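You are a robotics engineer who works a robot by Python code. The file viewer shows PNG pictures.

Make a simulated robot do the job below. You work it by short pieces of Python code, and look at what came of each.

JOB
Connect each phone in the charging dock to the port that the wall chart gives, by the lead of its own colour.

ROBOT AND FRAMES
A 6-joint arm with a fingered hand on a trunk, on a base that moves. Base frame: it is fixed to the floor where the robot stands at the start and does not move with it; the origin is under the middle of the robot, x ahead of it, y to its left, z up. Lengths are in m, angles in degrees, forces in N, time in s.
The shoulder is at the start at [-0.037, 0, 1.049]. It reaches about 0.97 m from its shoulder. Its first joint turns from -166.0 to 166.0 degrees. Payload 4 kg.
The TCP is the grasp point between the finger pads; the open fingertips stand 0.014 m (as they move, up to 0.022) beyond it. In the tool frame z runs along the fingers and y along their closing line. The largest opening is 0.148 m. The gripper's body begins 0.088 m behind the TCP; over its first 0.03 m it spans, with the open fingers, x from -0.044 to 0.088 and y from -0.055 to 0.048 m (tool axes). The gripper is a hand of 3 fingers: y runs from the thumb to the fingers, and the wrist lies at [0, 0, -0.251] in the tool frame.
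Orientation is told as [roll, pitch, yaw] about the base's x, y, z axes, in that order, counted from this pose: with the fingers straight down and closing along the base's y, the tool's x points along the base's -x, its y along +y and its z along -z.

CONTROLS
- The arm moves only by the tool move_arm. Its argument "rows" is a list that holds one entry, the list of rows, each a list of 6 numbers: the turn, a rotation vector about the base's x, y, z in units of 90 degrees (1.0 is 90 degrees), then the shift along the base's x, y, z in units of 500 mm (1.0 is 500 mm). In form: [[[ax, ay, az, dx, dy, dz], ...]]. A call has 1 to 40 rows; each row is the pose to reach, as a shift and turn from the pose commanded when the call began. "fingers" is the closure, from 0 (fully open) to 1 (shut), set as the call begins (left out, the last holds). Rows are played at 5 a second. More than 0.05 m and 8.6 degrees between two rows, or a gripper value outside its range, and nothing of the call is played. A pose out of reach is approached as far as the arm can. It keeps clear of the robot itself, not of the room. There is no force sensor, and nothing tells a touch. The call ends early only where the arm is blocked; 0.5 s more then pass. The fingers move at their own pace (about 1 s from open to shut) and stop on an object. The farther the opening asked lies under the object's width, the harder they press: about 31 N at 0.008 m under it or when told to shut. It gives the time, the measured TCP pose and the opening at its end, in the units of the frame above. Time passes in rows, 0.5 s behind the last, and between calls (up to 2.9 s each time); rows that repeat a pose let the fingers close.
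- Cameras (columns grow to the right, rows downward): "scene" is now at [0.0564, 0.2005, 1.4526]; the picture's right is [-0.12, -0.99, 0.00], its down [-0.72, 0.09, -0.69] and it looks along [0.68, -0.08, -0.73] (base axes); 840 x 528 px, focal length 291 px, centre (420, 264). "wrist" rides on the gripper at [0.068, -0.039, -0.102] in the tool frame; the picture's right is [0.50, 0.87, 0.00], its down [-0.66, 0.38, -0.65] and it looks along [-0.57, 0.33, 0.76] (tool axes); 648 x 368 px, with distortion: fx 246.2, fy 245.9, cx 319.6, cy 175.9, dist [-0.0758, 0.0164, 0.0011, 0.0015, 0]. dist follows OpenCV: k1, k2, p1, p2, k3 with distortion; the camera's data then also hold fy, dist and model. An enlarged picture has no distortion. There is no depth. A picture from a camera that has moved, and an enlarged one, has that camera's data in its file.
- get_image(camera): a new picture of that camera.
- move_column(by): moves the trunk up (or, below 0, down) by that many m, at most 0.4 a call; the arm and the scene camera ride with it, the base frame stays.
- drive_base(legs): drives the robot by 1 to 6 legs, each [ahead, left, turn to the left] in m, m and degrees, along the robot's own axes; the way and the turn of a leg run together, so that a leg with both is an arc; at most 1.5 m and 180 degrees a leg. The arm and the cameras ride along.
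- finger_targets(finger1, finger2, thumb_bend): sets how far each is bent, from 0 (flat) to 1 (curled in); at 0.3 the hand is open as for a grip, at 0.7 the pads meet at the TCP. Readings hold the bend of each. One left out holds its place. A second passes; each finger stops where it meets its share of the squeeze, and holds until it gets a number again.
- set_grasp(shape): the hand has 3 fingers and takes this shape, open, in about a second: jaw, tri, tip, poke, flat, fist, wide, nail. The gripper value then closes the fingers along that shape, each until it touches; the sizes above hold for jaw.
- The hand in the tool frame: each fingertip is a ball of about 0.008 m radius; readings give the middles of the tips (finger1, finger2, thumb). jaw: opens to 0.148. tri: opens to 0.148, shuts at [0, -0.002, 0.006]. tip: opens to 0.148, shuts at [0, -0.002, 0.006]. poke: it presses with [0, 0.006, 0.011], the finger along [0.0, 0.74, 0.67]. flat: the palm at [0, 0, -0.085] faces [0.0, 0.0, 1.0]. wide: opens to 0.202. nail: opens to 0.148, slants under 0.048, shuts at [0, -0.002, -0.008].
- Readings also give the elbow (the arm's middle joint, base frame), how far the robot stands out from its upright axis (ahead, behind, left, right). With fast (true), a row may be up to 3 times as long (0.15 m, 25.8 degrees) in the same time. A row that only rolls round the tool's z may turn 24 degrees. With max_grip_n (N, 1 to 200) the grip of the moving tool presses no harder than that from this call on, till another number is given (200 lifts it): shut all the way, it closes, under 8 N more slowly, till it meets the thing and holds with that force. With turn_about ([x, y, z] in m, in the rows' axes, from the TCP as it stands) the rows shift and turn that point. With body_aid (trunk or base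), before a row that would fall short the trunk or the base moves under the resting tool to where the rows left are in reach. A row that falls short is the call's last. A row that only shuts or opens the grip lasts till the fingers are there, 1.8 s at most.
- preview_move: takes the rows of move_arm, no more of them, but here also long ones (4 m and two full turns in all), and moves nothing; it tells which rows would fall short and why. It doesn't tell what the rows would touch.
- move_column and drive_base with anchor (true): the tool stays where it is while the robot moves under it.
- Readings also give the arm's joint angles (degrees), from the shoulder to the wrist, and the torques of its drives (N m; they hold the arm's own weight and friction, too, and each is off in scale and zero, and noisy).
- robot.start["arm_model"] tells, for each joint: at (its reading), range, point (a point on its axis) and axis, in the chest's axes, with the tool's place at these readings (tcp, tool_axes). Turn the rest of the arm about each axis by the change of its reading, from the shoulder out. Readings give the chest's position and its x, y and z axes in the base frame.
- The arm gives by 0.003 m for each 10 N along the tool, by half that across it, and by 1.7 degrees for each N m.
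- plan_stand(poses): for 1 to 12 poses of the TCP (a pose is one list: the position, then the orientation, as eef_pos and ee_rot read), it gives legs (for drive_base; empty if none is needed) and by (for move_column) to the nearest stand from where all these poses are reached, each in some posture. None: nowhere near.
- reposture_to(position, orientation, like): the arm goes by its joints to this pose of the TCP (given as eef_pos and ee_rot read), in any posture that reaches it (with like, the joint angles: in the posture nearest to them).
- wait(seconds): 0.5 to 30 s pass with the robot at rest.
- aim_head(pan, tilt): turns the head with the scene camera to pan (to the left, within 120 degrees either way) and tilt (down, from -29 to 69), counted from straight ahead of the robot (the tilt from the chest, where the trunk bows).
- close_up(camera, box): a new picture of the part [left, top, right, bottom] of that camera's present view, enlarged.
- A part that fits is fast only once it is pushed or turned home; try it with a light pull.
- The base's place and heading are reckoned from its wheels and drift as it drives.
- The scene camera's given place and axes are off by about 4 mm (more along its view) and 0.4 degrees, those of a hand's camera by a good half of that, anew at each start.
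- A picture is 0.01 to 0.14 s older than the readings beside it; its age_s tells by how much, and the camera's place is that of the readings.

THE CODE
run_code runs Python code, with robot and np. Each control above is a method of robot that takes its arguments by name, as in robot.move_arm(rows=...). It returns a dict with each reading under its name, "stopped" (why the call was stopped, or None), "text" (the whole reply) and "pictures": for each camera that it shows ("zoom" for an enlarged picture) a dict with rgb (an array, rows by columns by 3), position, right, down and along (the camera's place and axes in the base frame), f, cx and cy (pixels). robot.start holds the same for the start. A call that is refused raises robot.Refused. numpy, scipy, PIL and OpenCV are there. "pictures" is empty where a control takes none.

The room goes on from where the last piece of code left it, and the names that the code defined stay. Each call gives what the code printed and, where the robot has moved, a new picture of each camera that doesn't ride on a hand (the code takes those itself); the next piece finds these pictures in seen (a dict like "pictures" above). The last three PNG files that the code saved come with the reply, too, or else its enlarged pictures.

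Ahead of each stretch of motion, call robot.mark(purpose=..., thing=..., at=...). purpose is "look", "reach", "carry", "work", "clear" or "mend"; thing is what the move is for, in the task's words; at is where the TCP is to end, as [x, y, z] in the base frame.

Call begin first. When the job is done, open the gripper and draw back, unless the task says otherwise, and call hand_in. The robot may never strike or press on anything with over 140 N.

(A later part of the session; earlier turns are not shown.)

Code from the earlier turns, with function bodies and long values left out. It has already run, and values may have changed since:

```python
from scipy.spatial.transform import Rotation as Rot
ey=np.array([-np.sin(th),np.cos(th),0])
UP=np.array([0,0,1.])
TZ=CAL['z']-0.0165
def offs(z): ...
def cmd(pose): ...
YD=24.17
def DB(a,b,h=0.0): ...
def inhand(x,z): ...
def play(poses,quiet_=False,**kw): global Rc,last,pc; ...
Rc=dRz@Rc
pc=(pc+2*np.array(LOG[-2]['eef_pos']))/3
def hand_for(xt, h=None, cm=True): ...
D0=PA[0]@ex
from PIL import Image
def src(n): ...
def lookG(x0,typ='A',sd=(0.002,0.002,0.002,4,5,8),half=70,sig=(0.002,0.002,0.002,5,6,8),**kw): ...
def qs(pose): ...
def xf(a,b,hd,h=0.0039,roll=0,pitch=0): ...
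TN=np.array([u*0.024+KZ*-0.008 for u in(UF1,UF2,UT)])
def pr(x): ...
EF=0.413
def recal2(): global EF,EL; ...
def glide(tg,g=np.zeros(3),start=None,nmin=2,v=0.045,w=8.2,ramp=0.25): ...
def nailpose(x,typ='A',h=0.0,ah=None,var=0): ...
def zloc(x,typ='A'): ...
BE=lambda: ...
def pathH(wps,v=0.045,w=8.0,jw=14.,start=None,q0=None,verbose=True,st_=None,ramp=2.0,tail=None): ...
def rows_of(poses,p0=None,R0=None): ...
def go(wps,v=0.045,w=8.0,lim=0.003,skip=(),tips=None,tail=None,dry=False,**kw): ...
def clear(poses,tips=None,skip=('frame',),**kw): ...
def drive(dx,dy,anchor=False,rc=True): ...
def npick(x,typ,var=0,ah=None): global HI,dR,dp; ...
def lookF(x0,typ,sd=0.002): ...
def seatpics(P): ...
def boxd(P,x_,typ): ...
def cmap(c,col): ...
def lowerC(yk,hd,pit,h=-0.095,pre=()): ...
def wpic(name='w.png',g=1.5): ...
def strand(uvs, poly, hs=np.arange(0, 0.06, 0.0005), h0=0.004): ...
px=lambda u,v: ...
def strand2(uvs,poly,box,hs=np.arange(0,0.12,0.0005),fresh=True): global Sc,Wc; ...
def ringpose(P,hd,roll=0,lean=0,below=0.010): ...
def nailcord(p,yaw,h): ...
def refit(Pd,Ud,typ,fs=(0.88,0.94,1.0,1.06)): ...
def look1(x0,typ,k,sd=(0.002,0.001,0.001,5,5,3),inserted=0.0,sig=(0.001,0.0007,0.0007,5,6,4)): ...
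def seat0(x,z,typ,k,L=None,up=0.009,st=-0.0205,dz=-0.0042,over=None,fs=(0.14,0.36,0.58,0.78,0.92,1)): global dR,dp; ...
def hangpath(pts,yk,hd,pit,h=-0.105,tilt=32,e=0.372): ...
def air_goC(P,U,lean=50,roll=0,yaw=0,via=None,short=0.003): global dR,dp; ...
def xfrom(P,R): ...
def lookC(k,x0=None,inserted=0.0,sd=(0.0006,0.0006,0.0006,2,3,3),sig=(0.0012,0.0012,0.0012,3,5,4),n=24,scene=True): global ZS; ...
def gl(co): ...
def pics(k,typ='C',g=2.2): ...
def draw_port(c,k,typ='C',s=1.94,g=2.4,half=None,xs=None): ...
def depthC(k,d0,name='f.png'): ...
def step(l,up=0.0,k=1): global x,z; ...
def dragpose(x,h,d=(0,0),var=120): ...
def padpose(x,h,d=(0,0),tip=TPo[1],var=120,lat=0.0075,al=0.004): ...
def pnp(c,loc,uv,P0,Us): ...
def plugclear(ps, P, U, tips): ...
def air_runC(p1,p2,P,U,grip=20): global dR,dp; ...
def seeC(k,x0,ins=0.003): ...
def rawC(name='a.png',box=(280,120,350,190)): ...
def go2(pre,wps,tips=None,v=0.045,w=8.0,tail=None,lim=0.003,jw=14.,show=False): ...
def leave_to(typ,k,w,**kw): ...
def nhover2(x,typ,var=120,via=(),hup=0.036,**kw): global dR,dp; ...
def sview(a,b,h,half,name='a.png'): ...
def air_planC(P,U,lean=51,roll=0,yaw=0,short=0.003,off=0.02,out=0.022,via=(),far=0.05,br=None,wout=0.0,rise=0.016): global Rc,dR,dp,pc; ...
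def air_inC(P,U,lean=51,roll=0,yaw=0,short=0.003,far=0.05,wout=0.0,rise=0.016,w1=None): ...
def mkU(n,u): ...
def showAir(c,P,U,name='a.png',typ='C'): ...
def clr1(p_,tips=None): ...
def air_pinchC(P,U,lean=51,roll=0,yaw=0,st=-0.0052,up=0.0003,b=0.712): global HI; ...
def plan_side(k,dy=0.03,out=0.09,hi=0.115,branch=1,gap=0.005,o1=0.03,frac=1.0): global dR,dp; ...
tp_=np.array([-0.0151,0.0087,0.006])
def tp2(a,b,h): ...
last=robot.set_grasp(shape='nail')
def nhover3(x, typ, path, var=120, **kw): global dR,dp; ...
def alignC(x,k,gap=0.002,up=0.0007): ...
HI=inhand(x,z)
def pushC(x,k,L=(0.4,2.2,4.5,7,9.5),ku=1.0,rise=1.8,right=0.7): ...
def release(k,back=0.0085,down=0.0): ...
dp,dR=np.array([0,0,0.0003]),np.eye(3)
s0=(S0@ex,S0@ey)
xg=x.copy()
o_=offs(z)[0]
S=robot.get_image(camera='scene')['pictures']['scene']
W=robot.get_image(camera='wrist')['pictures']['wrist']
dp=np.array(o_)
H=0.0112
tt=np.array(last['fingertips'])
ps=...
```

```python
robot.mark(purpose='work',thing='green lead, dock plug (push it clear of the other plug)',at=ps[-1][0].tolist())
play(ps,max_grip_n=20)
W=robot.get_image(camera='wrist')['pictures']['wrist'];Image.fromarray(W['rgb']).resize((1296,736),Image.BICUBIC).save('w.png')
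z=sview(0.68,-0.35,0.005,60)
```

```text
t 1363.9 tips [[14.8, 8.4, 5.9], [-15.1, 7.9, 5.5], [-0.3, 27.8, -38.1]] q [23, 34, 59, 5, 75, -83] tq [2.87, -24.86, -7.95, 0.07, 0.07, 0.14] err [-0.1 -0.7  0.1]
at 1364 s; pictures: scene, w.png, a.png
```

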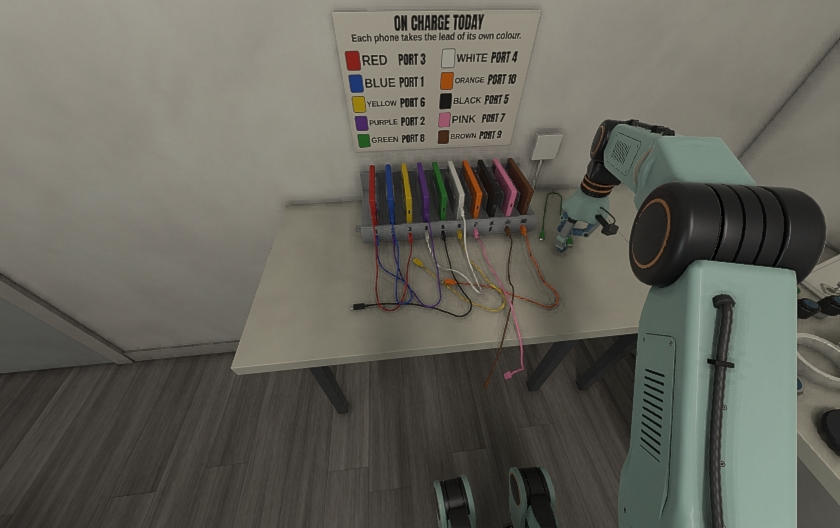

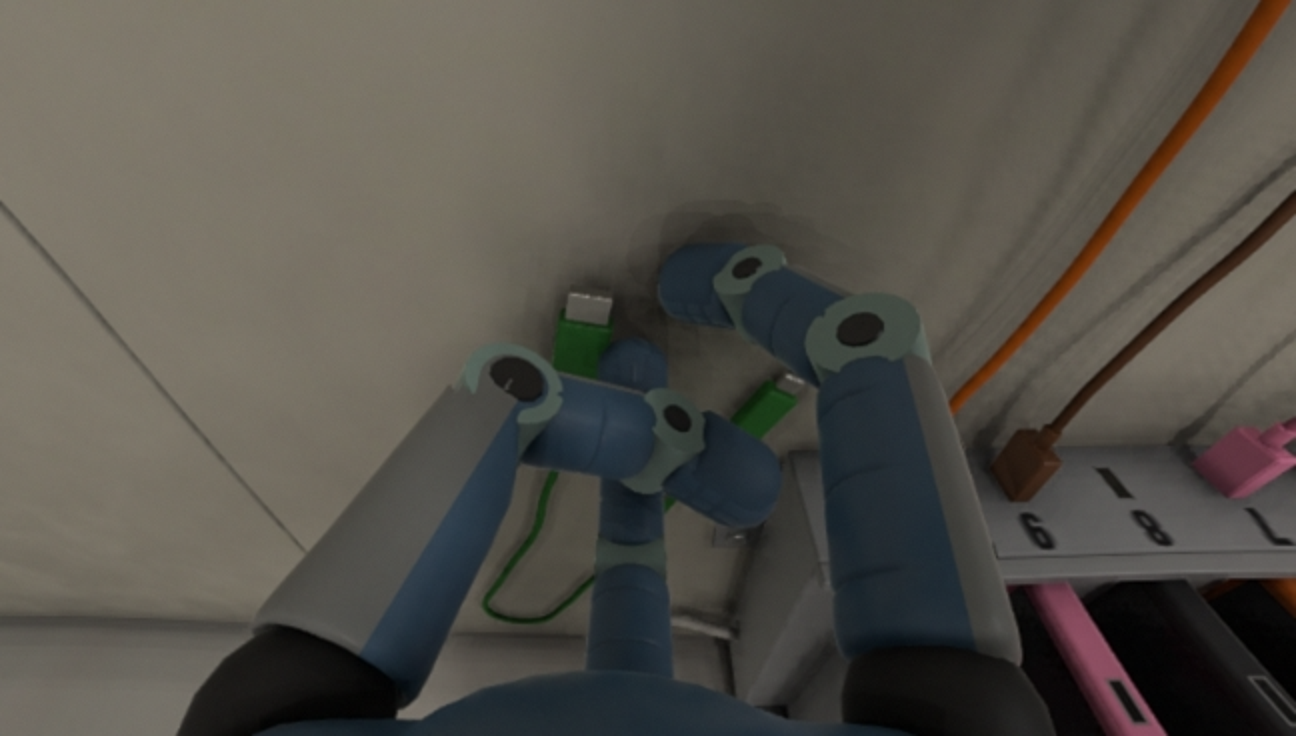

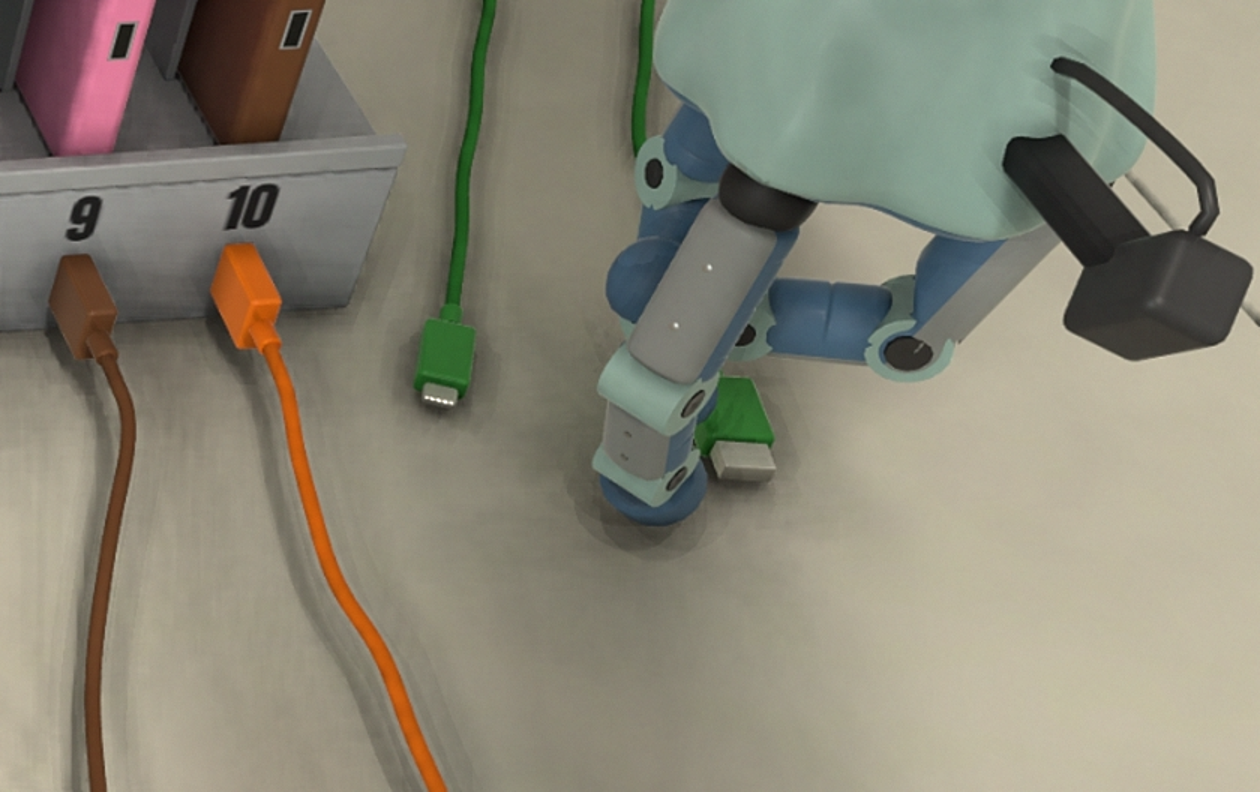

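```python
x,z=lookF(xf(0.667,-0.372,168),'A',sd=0.004);pr(x)
print(BE()@(x[:3]-[0,0,TZ])*1e3,x[3]-YD)
xg=x.copy()
tg=cmd(nailpose(x,'A',h=0.06,var=120));print(BE()@(tg[0]-[0,0,TZ])*1e3,qs(tg))
print(TN*1e3 if hasattr(TN,'shape') else TN)
TOP=np.array([[0.071,0.041,0.006],[-0.071,0.041,0.006],[0,-0.082,0.006]])
for a,b in [(0.655,-0.372),(0.64,-0.385)]:
    p=(DB(a,b,0.062),tg[1]);print([np.round(BE()@(p[0]+p[1]@t-[0,0,TZ])*1e3).tolist() for t in TOP]);clear([p],TOP,lim=0.05)
```

```text
fitJ A [ 674.15 -372.71    4.15] [168.2   0.6  -0.1] inl ['69/112'] sd [0.12 0.05 0.1 ] [0.2 0.5 0.3]
  plug frame: L [  5.9 -14.    7.6] R [ 34.1 -23.9   6.9] heights L,R [11.9 11.5] hand [-93.2   0.2  -0. ]
  tips (along,left,up) F1,F2,T [[34.1, -23.9, 7.0], [5.9, -14.0, 7.7], [14.1, -37.7, 51.1]] heights [11.5 11.9 55.4] handB [-120.1    0.2   -0. ]
plug [ 674.1 -372.7    4.2  168.2    0.6   -0.1] bend [0.65, 0.65, 1.0]
[ 674.1477 -372.7065    4.1507] 168.17615423984512
[ 663.6183 -372.5036   60.9634] [[24, 36, 47, 6, 84, -132]]
[[ 20.7846  12.      -8.    ]
 [-20.7846  12.      -8.    ]
 [  0.     -24.      -8.    ]]
[[575.0, -355.0, 56.0], [710.0, -311.0, 56.0], [681.0, -450.0, 56.0]]
clearance {'table': (18.8, 'F1tip', 0), 'dock': (14.2, 'F2tip', 0), 'ph10': (39.5, 'F2tip', 0), 'A10': (46.6, 'F2tip', 0)}
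[[560.0, -368.0, 56.0], [695.0, -324.0, 56.0], [666.0, -463.0, 56.0]]
clearance {'table': (18.8, 'F1tip', 0), 'dock': (29.8, 'F2d', 0)}
at 1364 s; pictures: w.png, f.png
```

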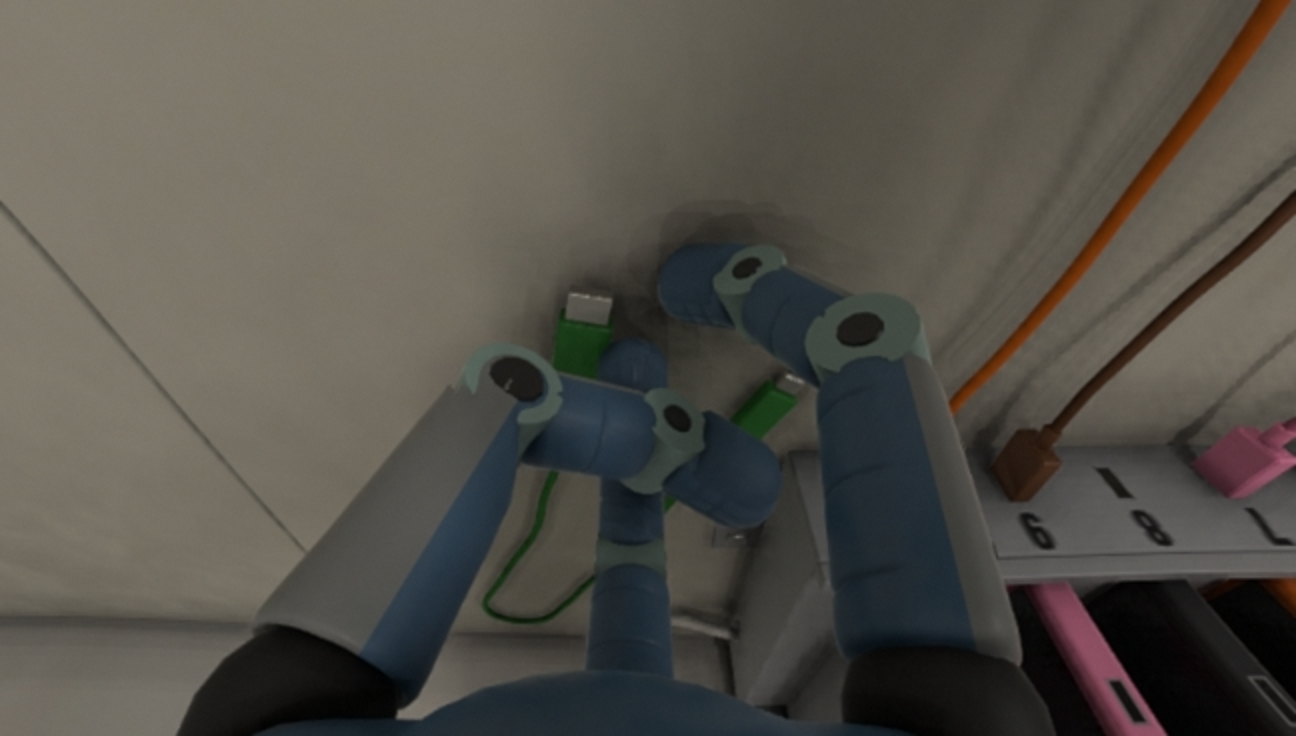

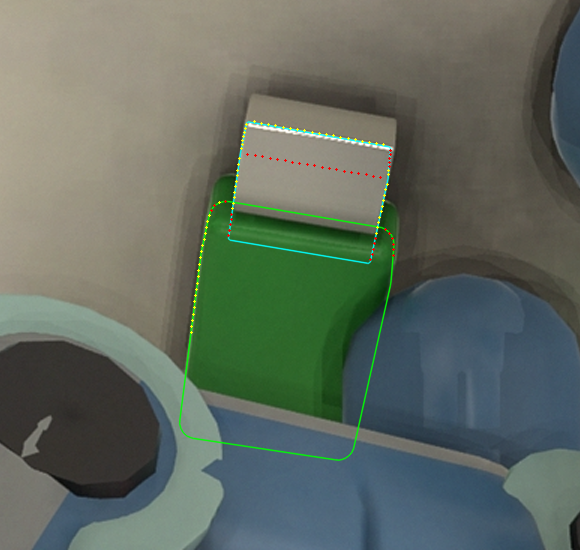

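```python
xg=xf(0.670,-0.372,168);tg=cmd(nailpose(xg,'A',h=0.06,var=120))
p1=(pc+UP*0.012+ey*0.002,Rc);ps=[p1]+glide((DB(0.646,-0.381,0.062),tg[1]),start=p1,w=12,nmin=4)
robot.mark(purpose='reach',thing='green lead, dock plug',at=nailpose(xg,'A',h=0.0,var=120)[0].tolist())
for a,b in zip([(pc,Rc)]+ps,ps): print(round(np.linalg.norm(a[0]-b[0])*1e3,1),round(np.degrees(Rot.from_matrix(a[1]@b[1].T).magnitude()),1))
ps=[p1]+glide((DB(0.646,-0.381,0.062),tg[1]),start=p1,w=8.2,nmin=4)
play(ps);last=robot.set_grasp(shape='nail');print(last['fingertips'],last['stopped'])
x,z=lookF(xg,'A',sd=0.003);pr(x);xg=x.copy()
```

```text
12.2 0.0
2.9 3.4
8.7 10.3
8.7 10.3
8.7 10.3
8.7 10.3
2.9 3.4
t 1366.0 tips [[14.8, 8.4, 5.9], [-15.1, 7.9, 5.5], [-0.3, 27.8, -38.1]] q [26, 33, 53, 6, 81, -134] tq [3.2, -24.69, -7.98, 0.06, 0.04, 0.15] err [1.5 0.9 0.3]
[[0.0556, 0.0332, 0.0067], [-0.0556, 0.0315, 0.0071], [-0.0004, -0.0641, 0.0066]] None
fitJ A [ 671.46 -373.3     4.04] [168.2   0.3   0.2] inl ['161/204'] sd [0.05 0.06 0.1 ] [0.2 0.4 0.3]
  plug frame: L [ -9.1 -42.9  50.4] R [88.1 10.9 49.7] heights L,R [54.2 54.2] hand [-45.    0.2   0.2]
  tips (along,left,up) F1,F2,T [[88.1, 10.8, 49.7], [-9.1, -43.1, 50.2], [-8.8, 67.3, 50.9]] heights [54.2 54.2 54.9] handB [-72.    0.2   0.2]
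plug [ 671.5 -373.3    4.   168.2    0.3    0.2] bend [0.39, 0.39, 0.34]
at 1367 s; pictures: scene, w.png, f.png
```

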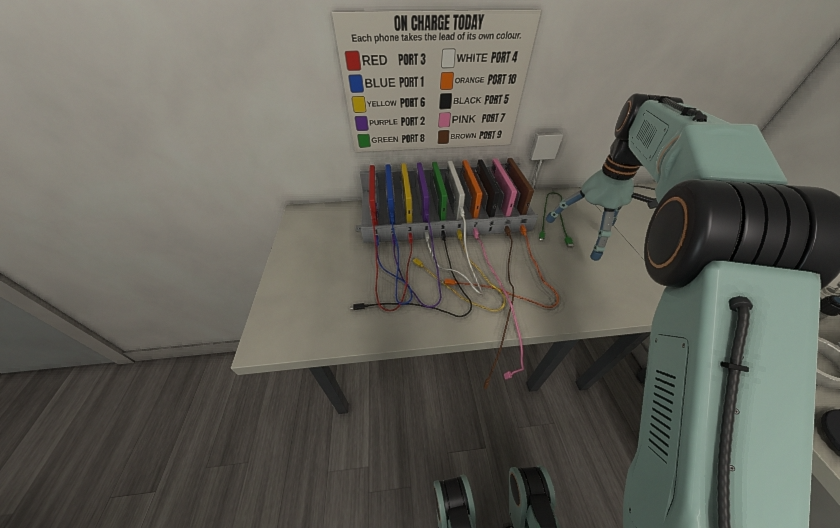

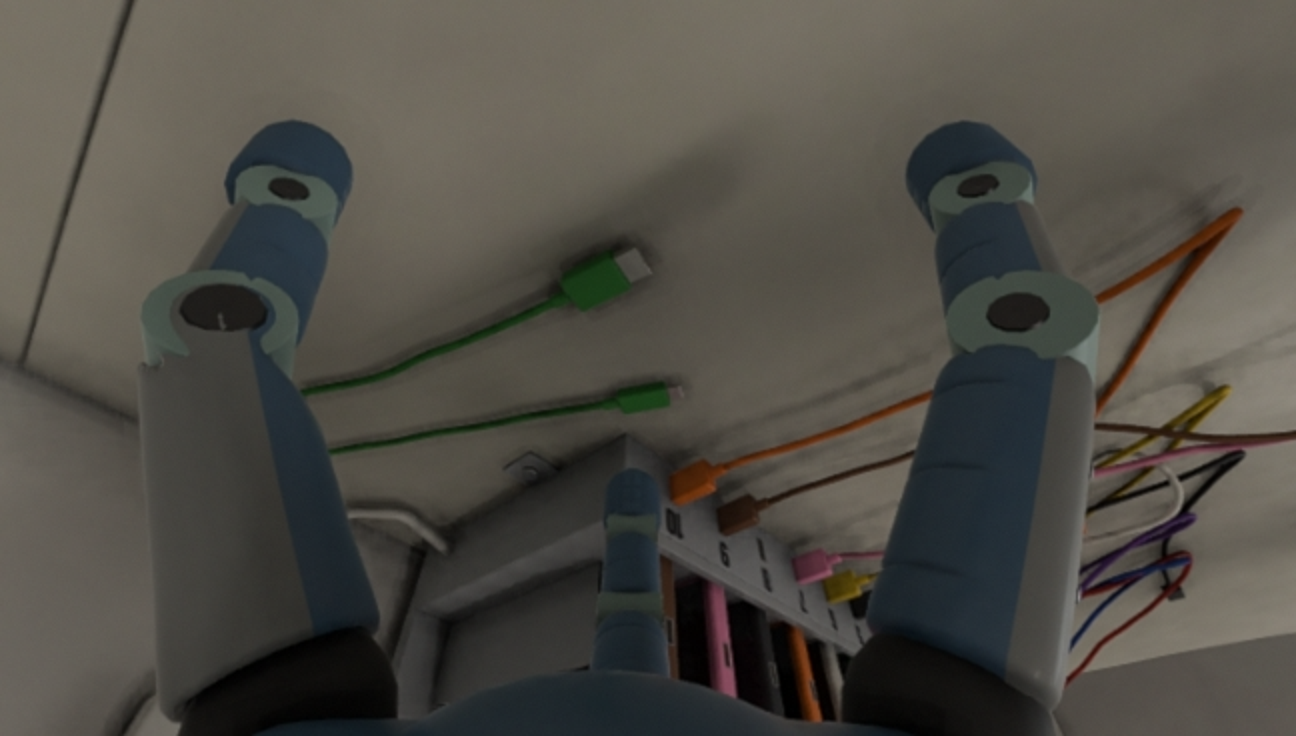

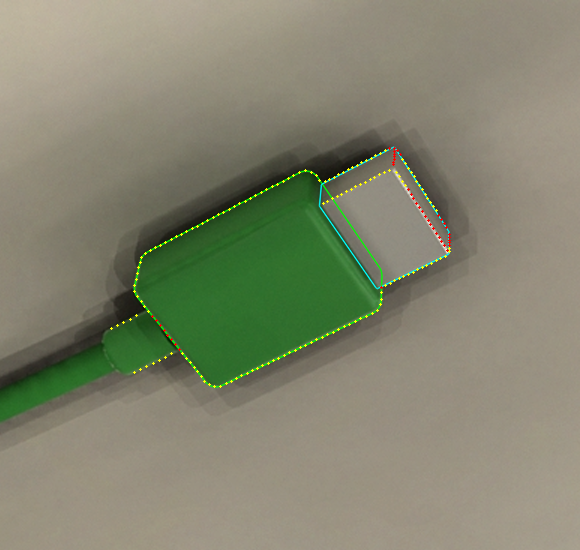

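```python
x,z=nhover3(xg,'A',[(0.648,-0.380,0.060),(0.651,-0.378,0.056),(0.654,-0.376,0.051),(0.657,-0.374,0.045),(0.660,-0.372,0.039)]);print(dp*1e3)
```

```text
t 1369.4 tips [[18.7, 10.5, -8.7], [-19.6, 10.9, -8.0], [0.3, -27.2, -8.0]] q [24, 36, 55, 6, 77, -132] tq [2.94, -25.86, -7.24, 0.04, -0.03, 0.11] err [0.4 0.5 0.2]
no ports in view
fitJ A [ 672.75 -372.46    4.27] [167.7  -0.6  -0.4] inl ['159/186'] sd [0.03 0.06 0.09] [0.2 0.3 0.3]
  plug frame: L [ -0.7 -19.1  24. ] R [32.2  0.6 25.1] heights L,R [28.4 29. ] hand [-45.    0.1   0.2]
  tips (along,left,up) F1,F2,T [[32.2, 0.8, 25.1], [-0.7, -18.9, 24.1], [-2.8, 24.0, 24.1]] heights [29.  28.4 28.4] handB [-72.    0.1   0.2]
plug [ 672.8 -372.5    4.3  167.7   -0.6   -0.4] bend [0.67, 0.67, 0.5]
[-0.4033 -0.9314 -1.0433]
at 1370 s; pictures: scene, w.png, f.png
```

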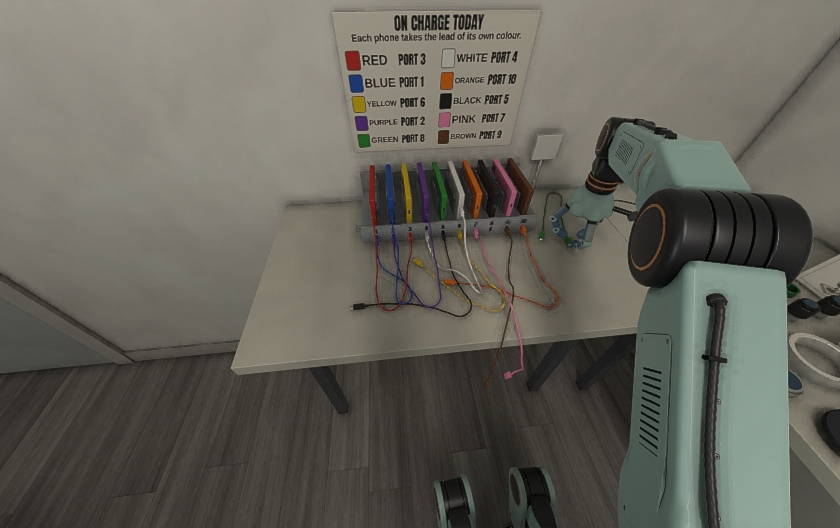

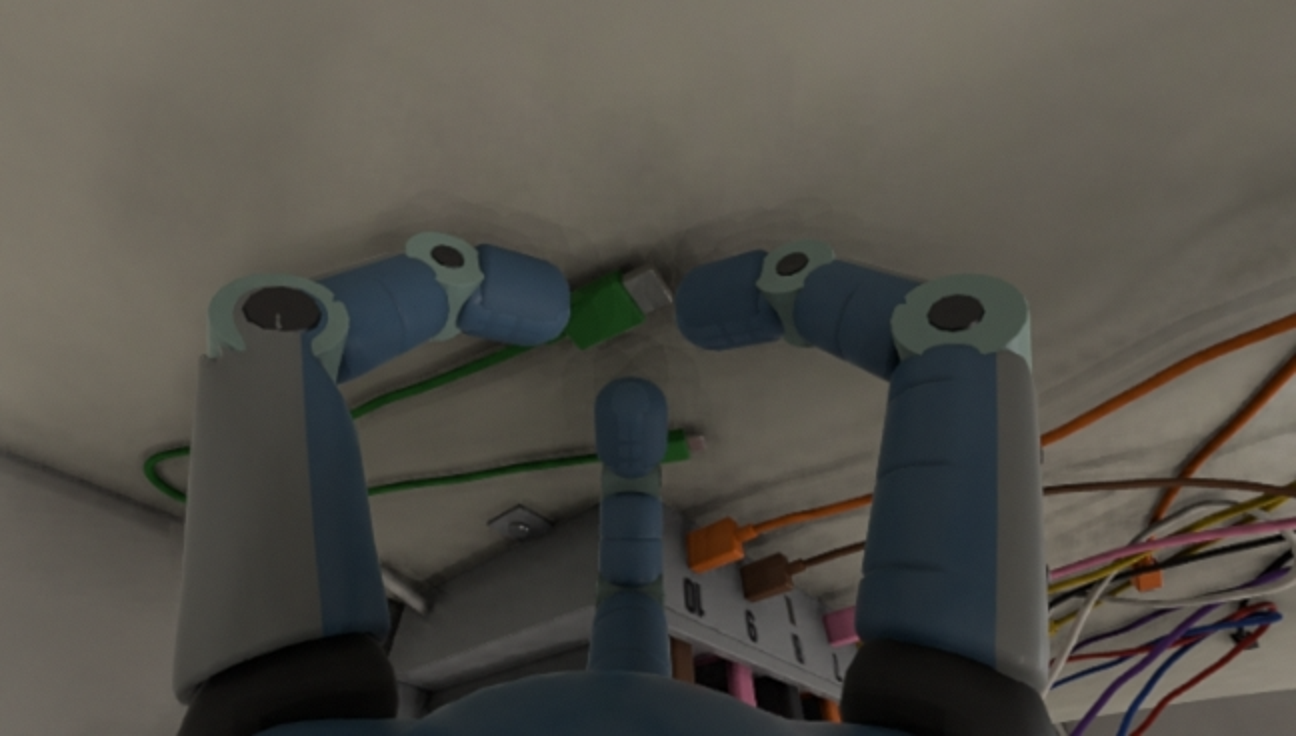

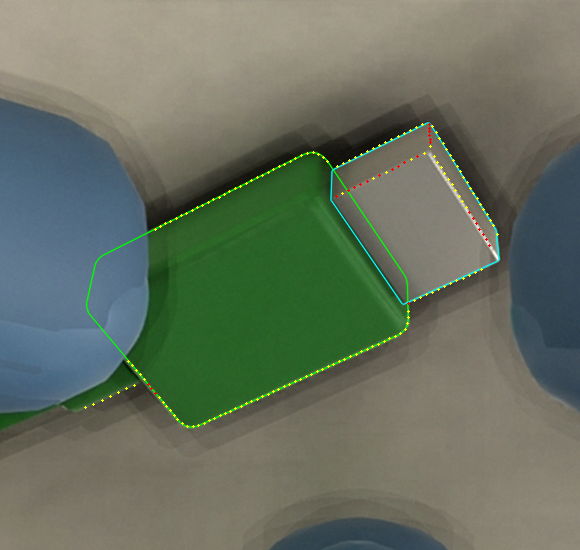

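```python
dp[2]=min(dp[2],-0.0002);print(dp*1e3,zloc(x,'A'))
x,z=npick(x,'A',var=120,ah=0.0108);pit=x[4];print(HI[0]*1e3,pit)
```

```text
[-0.4033 -0.9314 -1.0433] 0.00020082331013760457
t 1370.5 tips [[18.7, 10.5, -8.7], [-18.4, 11.0, -7.6], [0.0, -22.6, -7.2]] q [24, 37, 56, 6, 75, -132] tq [2.59, -23.93, -6.45, -0.01, 0.04, 0.12] err [ 1.  -0.6  1.3]
t 1371.2 tips [[14.7, 8.4, -8.2], [-15.3, 7.5, -8.0], [0.2, -16.5, -7.8]] q [24, 37, 56, 6, 75, -132] tq [2.77, -23.59, -6.74, 0.11, 0.07, 0.12] err [ 0.6 -0.7  1.8]
t 1372.3 tips [[11.3, 6.5, -8.7], [-13.9, 8.6, -8.6], [0.4, -16.4, -9.3]] q [24, 36, 54, 6, 77, -132] tq [3.22, -24.89, -7.81, 0.07, 0.04, 0.13] err [0.3 0.3 0.4]
no ports in view
fitJ A [ 673.16 -372.06   25.04] [168.   -9.    3.4] inl ['81/86'] sd [0.11 0.22 0.26] [0.4 0.7 0.7]
  plug frame: L [  3.5 -14.4   5.2] R [23.9  0.2  7.8] heights L,R [28.8 29. ] hand [-45.   -0.2  -0.3]
  tips (along,left,up) F1,F2,T [[23.9, -0.2, 7.8], [3.5, -14.7, 4.3], [3.2, 14.1, 5.0]] heights [29.  28.8 29.5] handB [-72.   -0.2  -0.3]
plug [ 673.2 -372.1   25.   168.    -9.     3.4] bend [0.72, 0.71, 0.58]
[-10.1332  -6.1728  -4.8777] -9.014886734230021
at 1372 s; pictures: scene, w.png, f.png
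```

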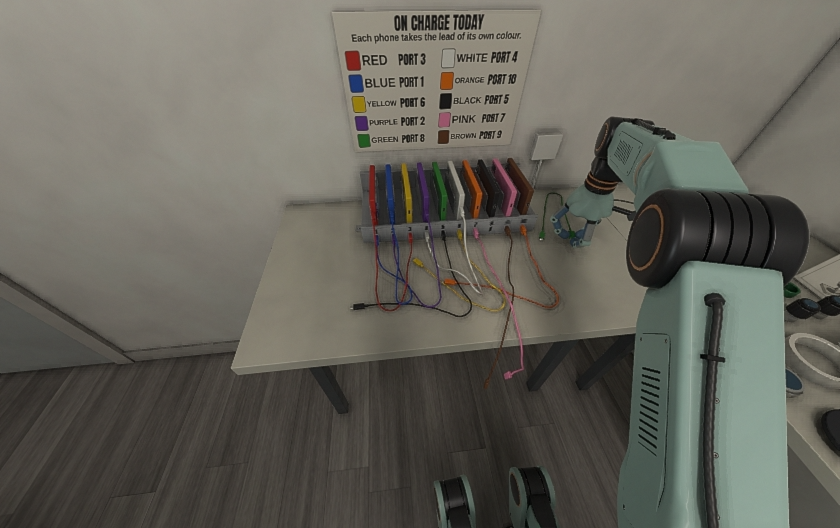

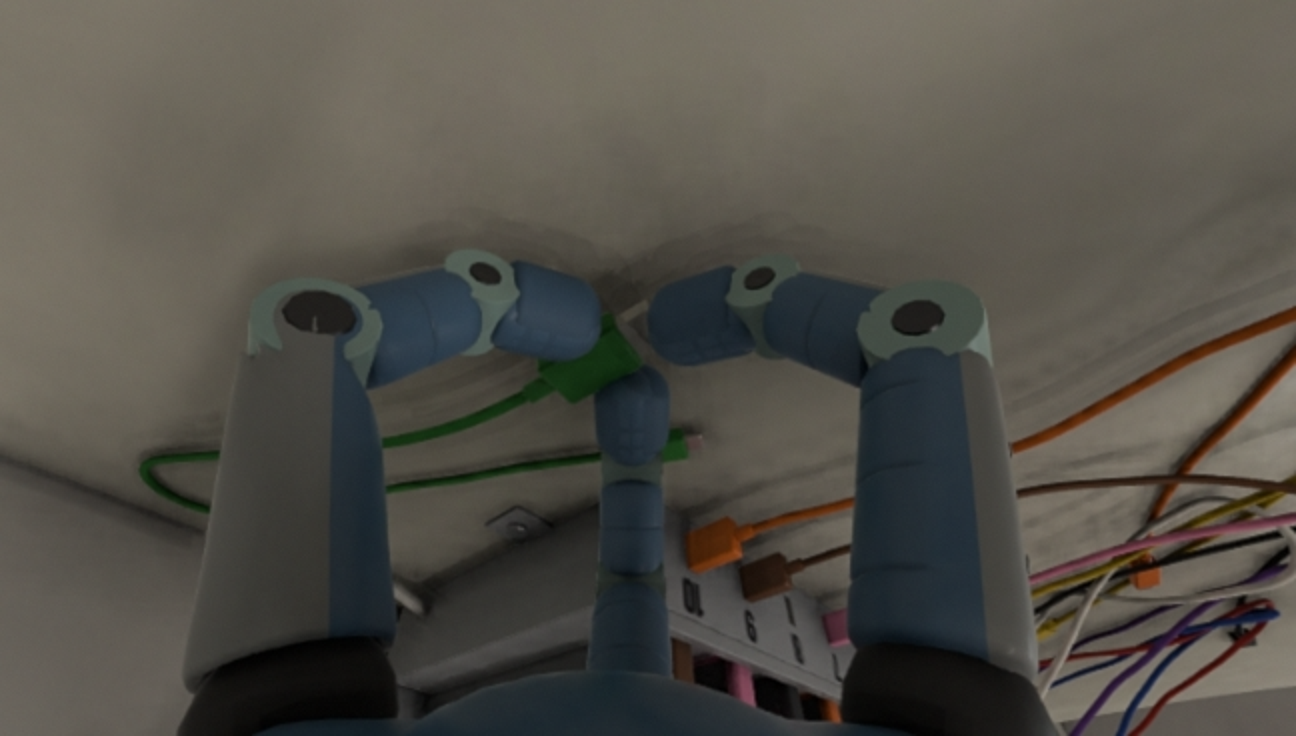

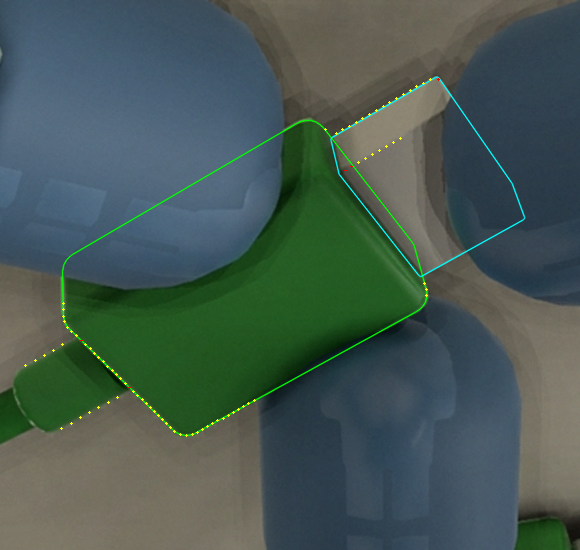

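```python
w=[hand_for(xf(0.60,-0.378,162,0.045,0,pit)),hand_for(xf(0.485,-0.385,150,0.055,0,pit))]
ps=go(w,v=0.032,w=7,dry=True,tips=np.array(last['fingertips']),lim=0.006)
robot.mark(purpose='carry',thing='green lead, dock plug (hang it over the edge to grip it by its faces)',at=w[-1][0].tolist());play(ps)
W=robot.get_image(camera='wrist')['pictures']['wrist'];Image.fromarray(W['rgb']).resize((1296,736),Image.BICUBIC).save('w.png')
z=sview(0.62,-0.33,0.005,130)
```

```text
rows 8 way [[24, 37, 54, 6, 77, -132], [29, 24, 74, 10, 71, -134], [37, 9, 98, 13, 63, -132]] J2min 9 J3 54 98 |J5|min 63
clearance all > 12 mm
t 1374.3 tips [[11.3, 6.5, -8.7], [-13.9, 8.6, -8.6], [0.4, -16.4, -9.3]] q [37, 9, 98, 13, 63, -132] tq [2.19, -16.0, -7.39, 0.05, 0.08, 0.16] err [0.5 0.2 0.4]
at 1375 s; pictures: scene, w.png, a.png
```

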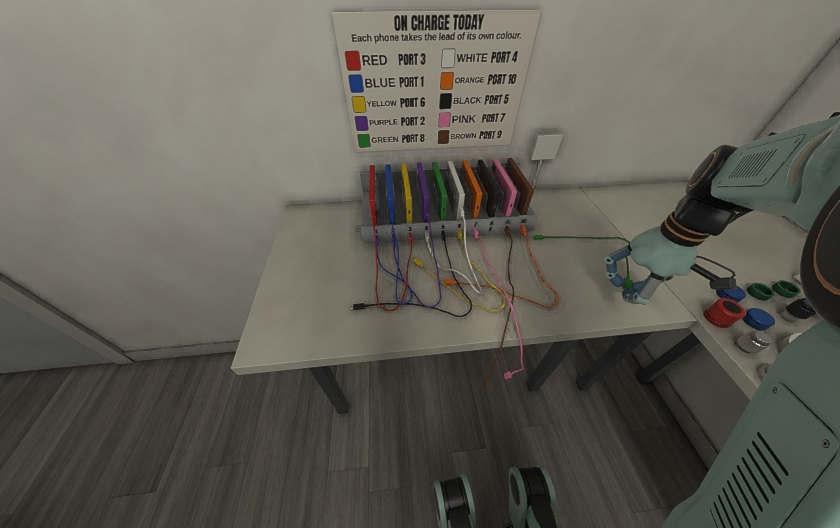

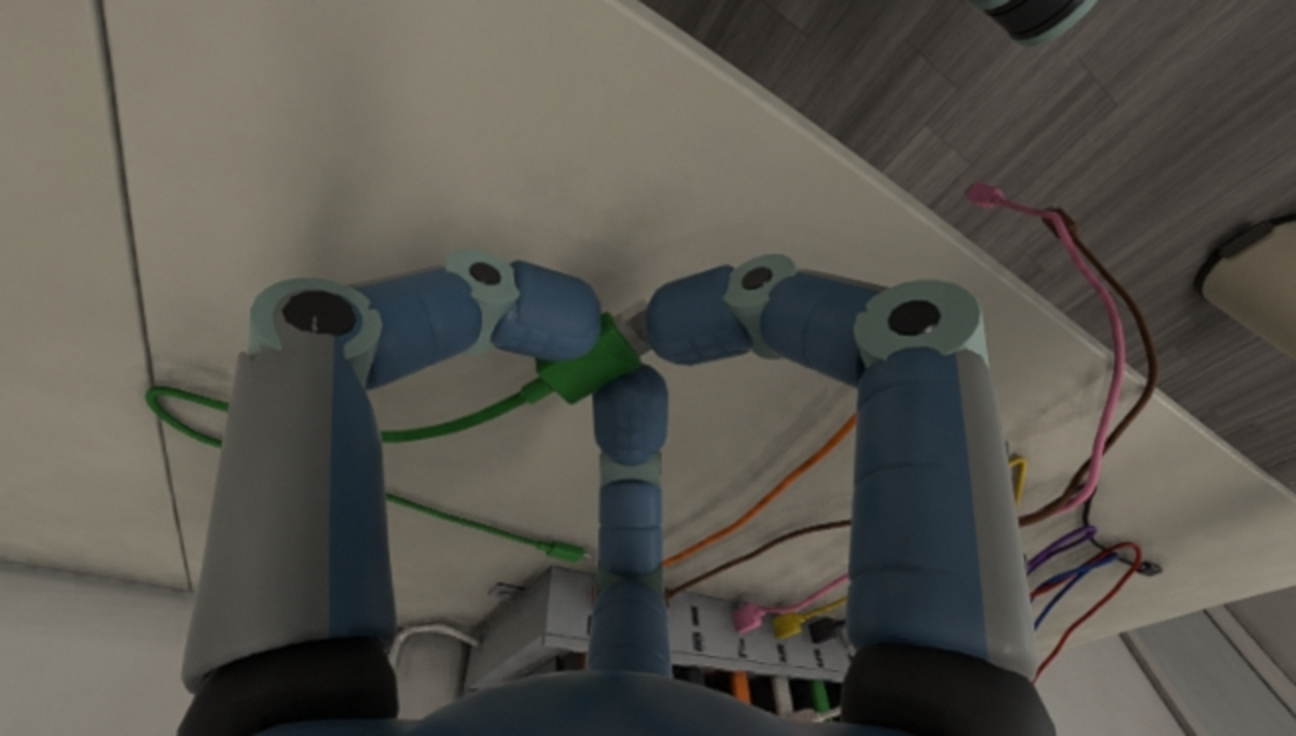

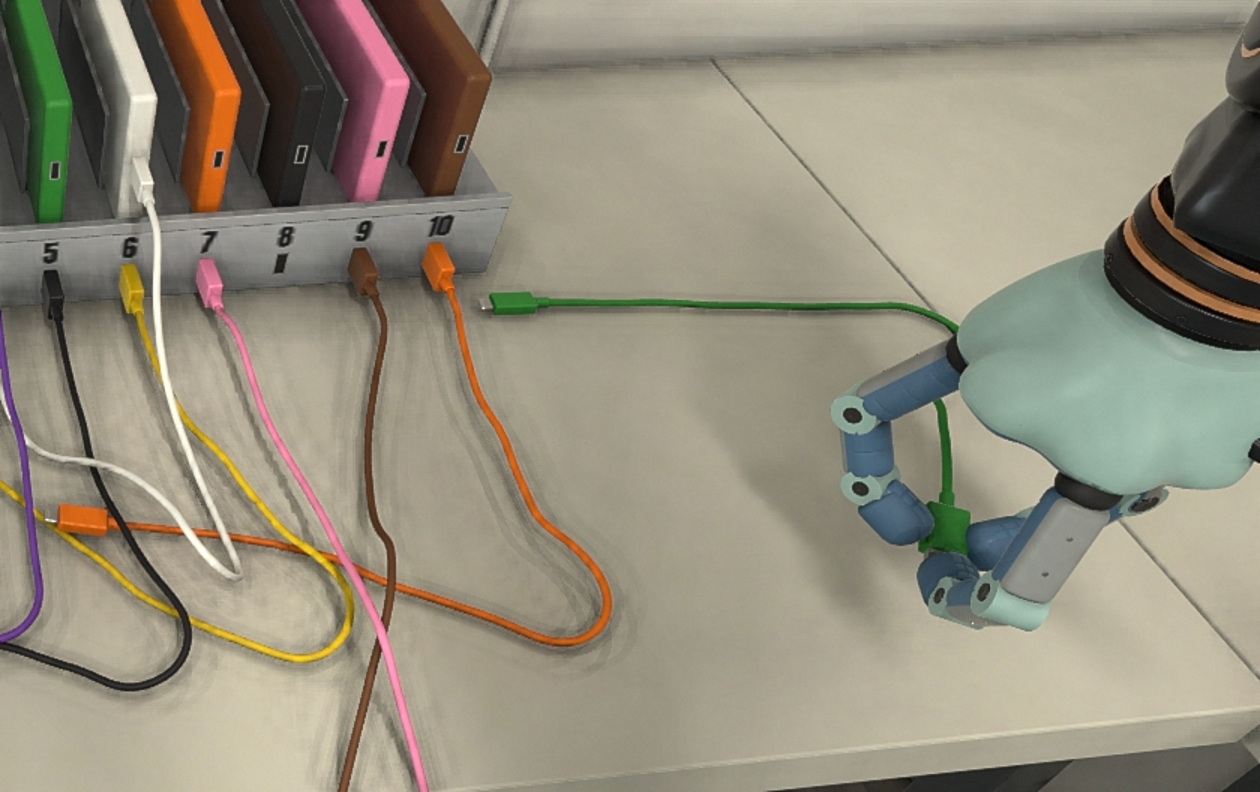

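```python
robot.mark(purpose='carry',thing='green lead, dock plug (stand for the edge and port 8)',at=pc.tolist())
drive(-0.104,0.137,anchor=True);recal2();print(EF,YD,D0)
x,z=lookG(xf(0.485,-0.385,150,0.055,0,pit),'A',sd=(0.005,0.005,0.004,4,5,4));pr(x);dp,dR=offs(z);HI=inhand(x,z);pit=x[4];print(dp*1e3,HI[0]*1e3)
```

```text
t 1378.8 None base [-0.0285, -0.0077, 27.5] q [42, 38, 50, 12, 82, -133]
base at -0.029 0.006
n 7 d ex mm -0.45 d ey mm 1.07 yaw deg 0.162 sd [0.2876 0.2271]
recal n 7 YD 27.123 D0 0.7245 L0 0.1143
0.41937174071096334 27.12289593232679 0.7244931860192122
no ports in view
fitJ A [ 483.95 -385.06   53.67] [149.2 -12.1   0. ] inl ['89/103'] sd [0.16 0.21 0.26] [0.5 0.8 0.7]
  plug frame: L [  3.8 -14.2   6.1] R [25.6  0.7  9.3] heights L,R [58.8 57.4] hand [-62.5  -3.    1.5]
  tips (along,left,up) F1,F2,T [[25.6, 0.7, 9.3], [3.8, -14.2, 6.1], [3.3, 14.6, 5.0]] heights [57.4 58.8 57.9] handB [-89.6  -3.    1.5]
plug [ 483.9 -385.1   53.7  149.2  -12.1    0. ] bend [0.72, 0.71, 0.58]
[ 0.0501 -0.127   1.1507] [-10.6785  -6.365   -4.2873]
at 1379 s; pictures: scene, w.png, f.png
```

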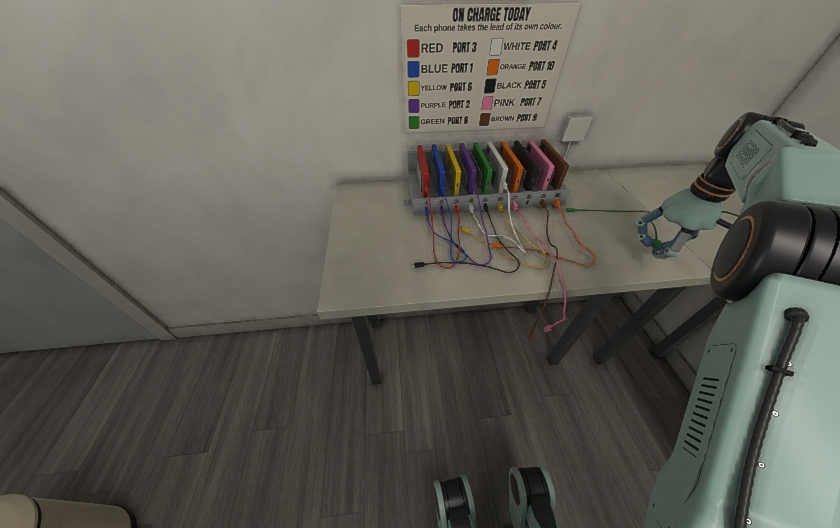

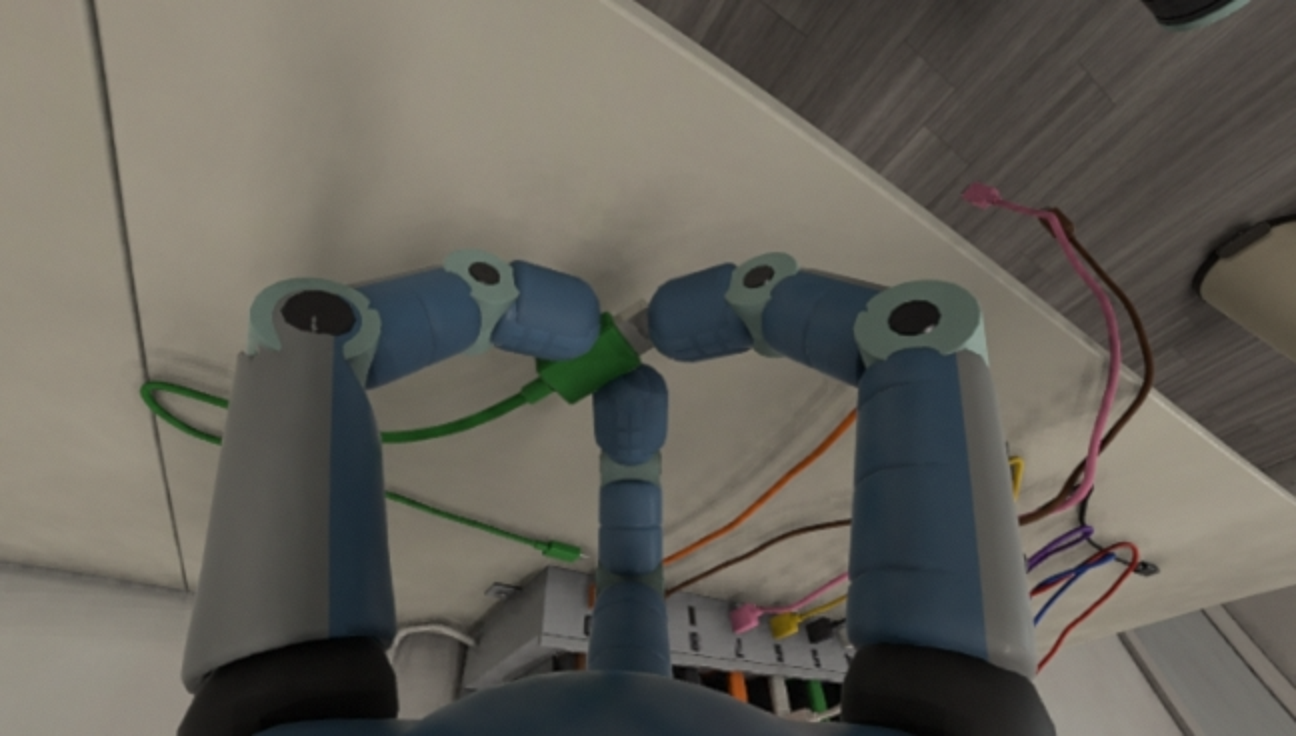

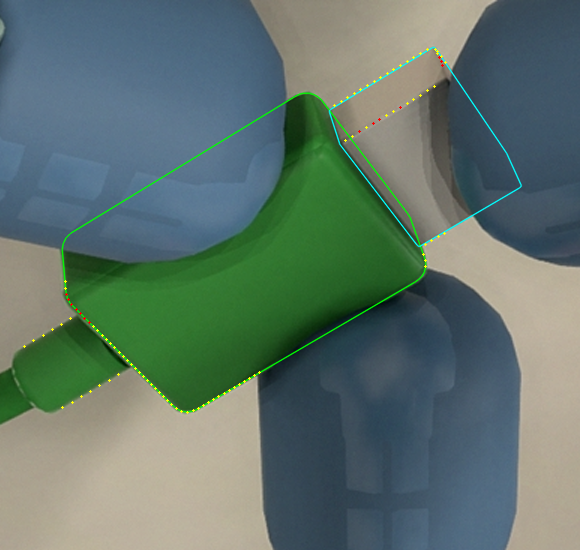

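```python
for e,hd,tilt in [(0.372,125,32),(0.362,125,32),(0.352,120,25),(0.345,115,15)]:
    try:
        ps=hangpath([(0.41,-0.375,140,0.06,0)],-0.35,hd,pit,h=-0.155,tilt=tilt,e=e);print(e,hd,tilt,'ok',len(ps),np.round(pathH.q[-1]))
        p_,R_=ps[-1];print('  cam',np.round(BE()@(p_+R_@np.array([0.068,-0.039,-0.102])-[0,0,TZ])*1e3))
    except Exception as ex_: print(e,hd,tilt,ex_)
```

```text
rows 13 way [[41, 38, 50, 12, 83, -132], [46, 25, 73, 14, 73, -130], [37, 28, 122, -2, -12, -99]] J2min 17 J3 50 122 |J5|min 0
clearance {'table': (11.6, 'F2p', 8)}
0.372 125 32 ok 13 [ 37.  28. 122.  -2. -12. -99.]
  cam [ 258. -317. -101.]
rows 13 way [[41, 38, 50, 12, 83, -132], [46, 25, 73, 14, 73, -130], [38, 27, 123, -4, -13, -97]] J2min 17 J3 50 123 |J5|min 1
clearance all > 12 mm
0.362 125 32 ok 13 [ 38.  27. 123.  -4. -13. -97.]
  cam [ 248. -317. -101.]
rows 13 way [[41, 38, 50, 12, 83, -132], [46, 25, 73, 14, 73, -130], [39, 27, 120, -47, -2, -50]] J2min 17 J3 50 120 |J5|min 1
clearance {'table': (7.1, 'F2p', 7)}
0.352 120 25 ok 13 [ 39.  27. 120. -47.  -2. -50.]
  cam [ 245. -314.  -90.]
rows 13 way [[41, 38, 50, 12, 83, -132], [46, 25, 73, 14, 73, -130], [41, 27, 114, 22, 15, -116]] J2min 18 J3 50 114 |J5|min 15
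clearance all > 12 mm
0.345 115 15 ok 13 [  41.   27.  114.   22.   15. -116.]
  cam [ 247. -316.  -76.]
at 1379 s; pictures: scene
```

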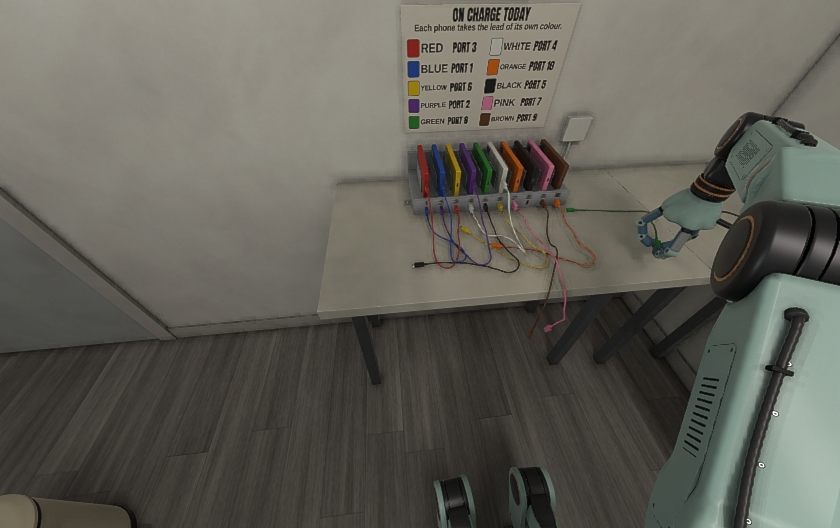

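```python
yk=-0.36
ps=hangpath([(0.41,-0.378,140,0.06,0)],yk,125,pit,h=-0.152,tilt=32,e=0.366)
robot.mark(purpose='carry',thing='green lead, dock plug (hang it over the edge to grip it by its faces)',at=ps[-1][0].tolist());play(ps)
W=robot.get_image(camera='wrist')['pictures']['wrist'];Image.fromarray(W['rgb']).resize((1296,736),Image.BICUBIC).save('w.png')
z=sview(0.53,-0.33,-0.02,130)
```

```text
rows 13 way [[41, 38, 50, 12, 83, -132], [46, 25, 73, 14, 73, -130], [39, 28, 122, -8, -12, -95]] J2min 18 J3 50 122 |J5|min 0
clearance {'table': (11.8, 'F2p', 8)}
t 1382.4 tips [[11.7, 6.5, -9.7], [-12.8, 8.6, -7.9], [1.0, -17.4, -7.8]] q [39, 28, 122, -9, -12, -94] tq [3.75, -18.71, -4.26, 0.06, -0.34, 0.14] err [ 0.7 -1.  -1.6]
at 1382 s; pictures: scene, w.png, a.png
```

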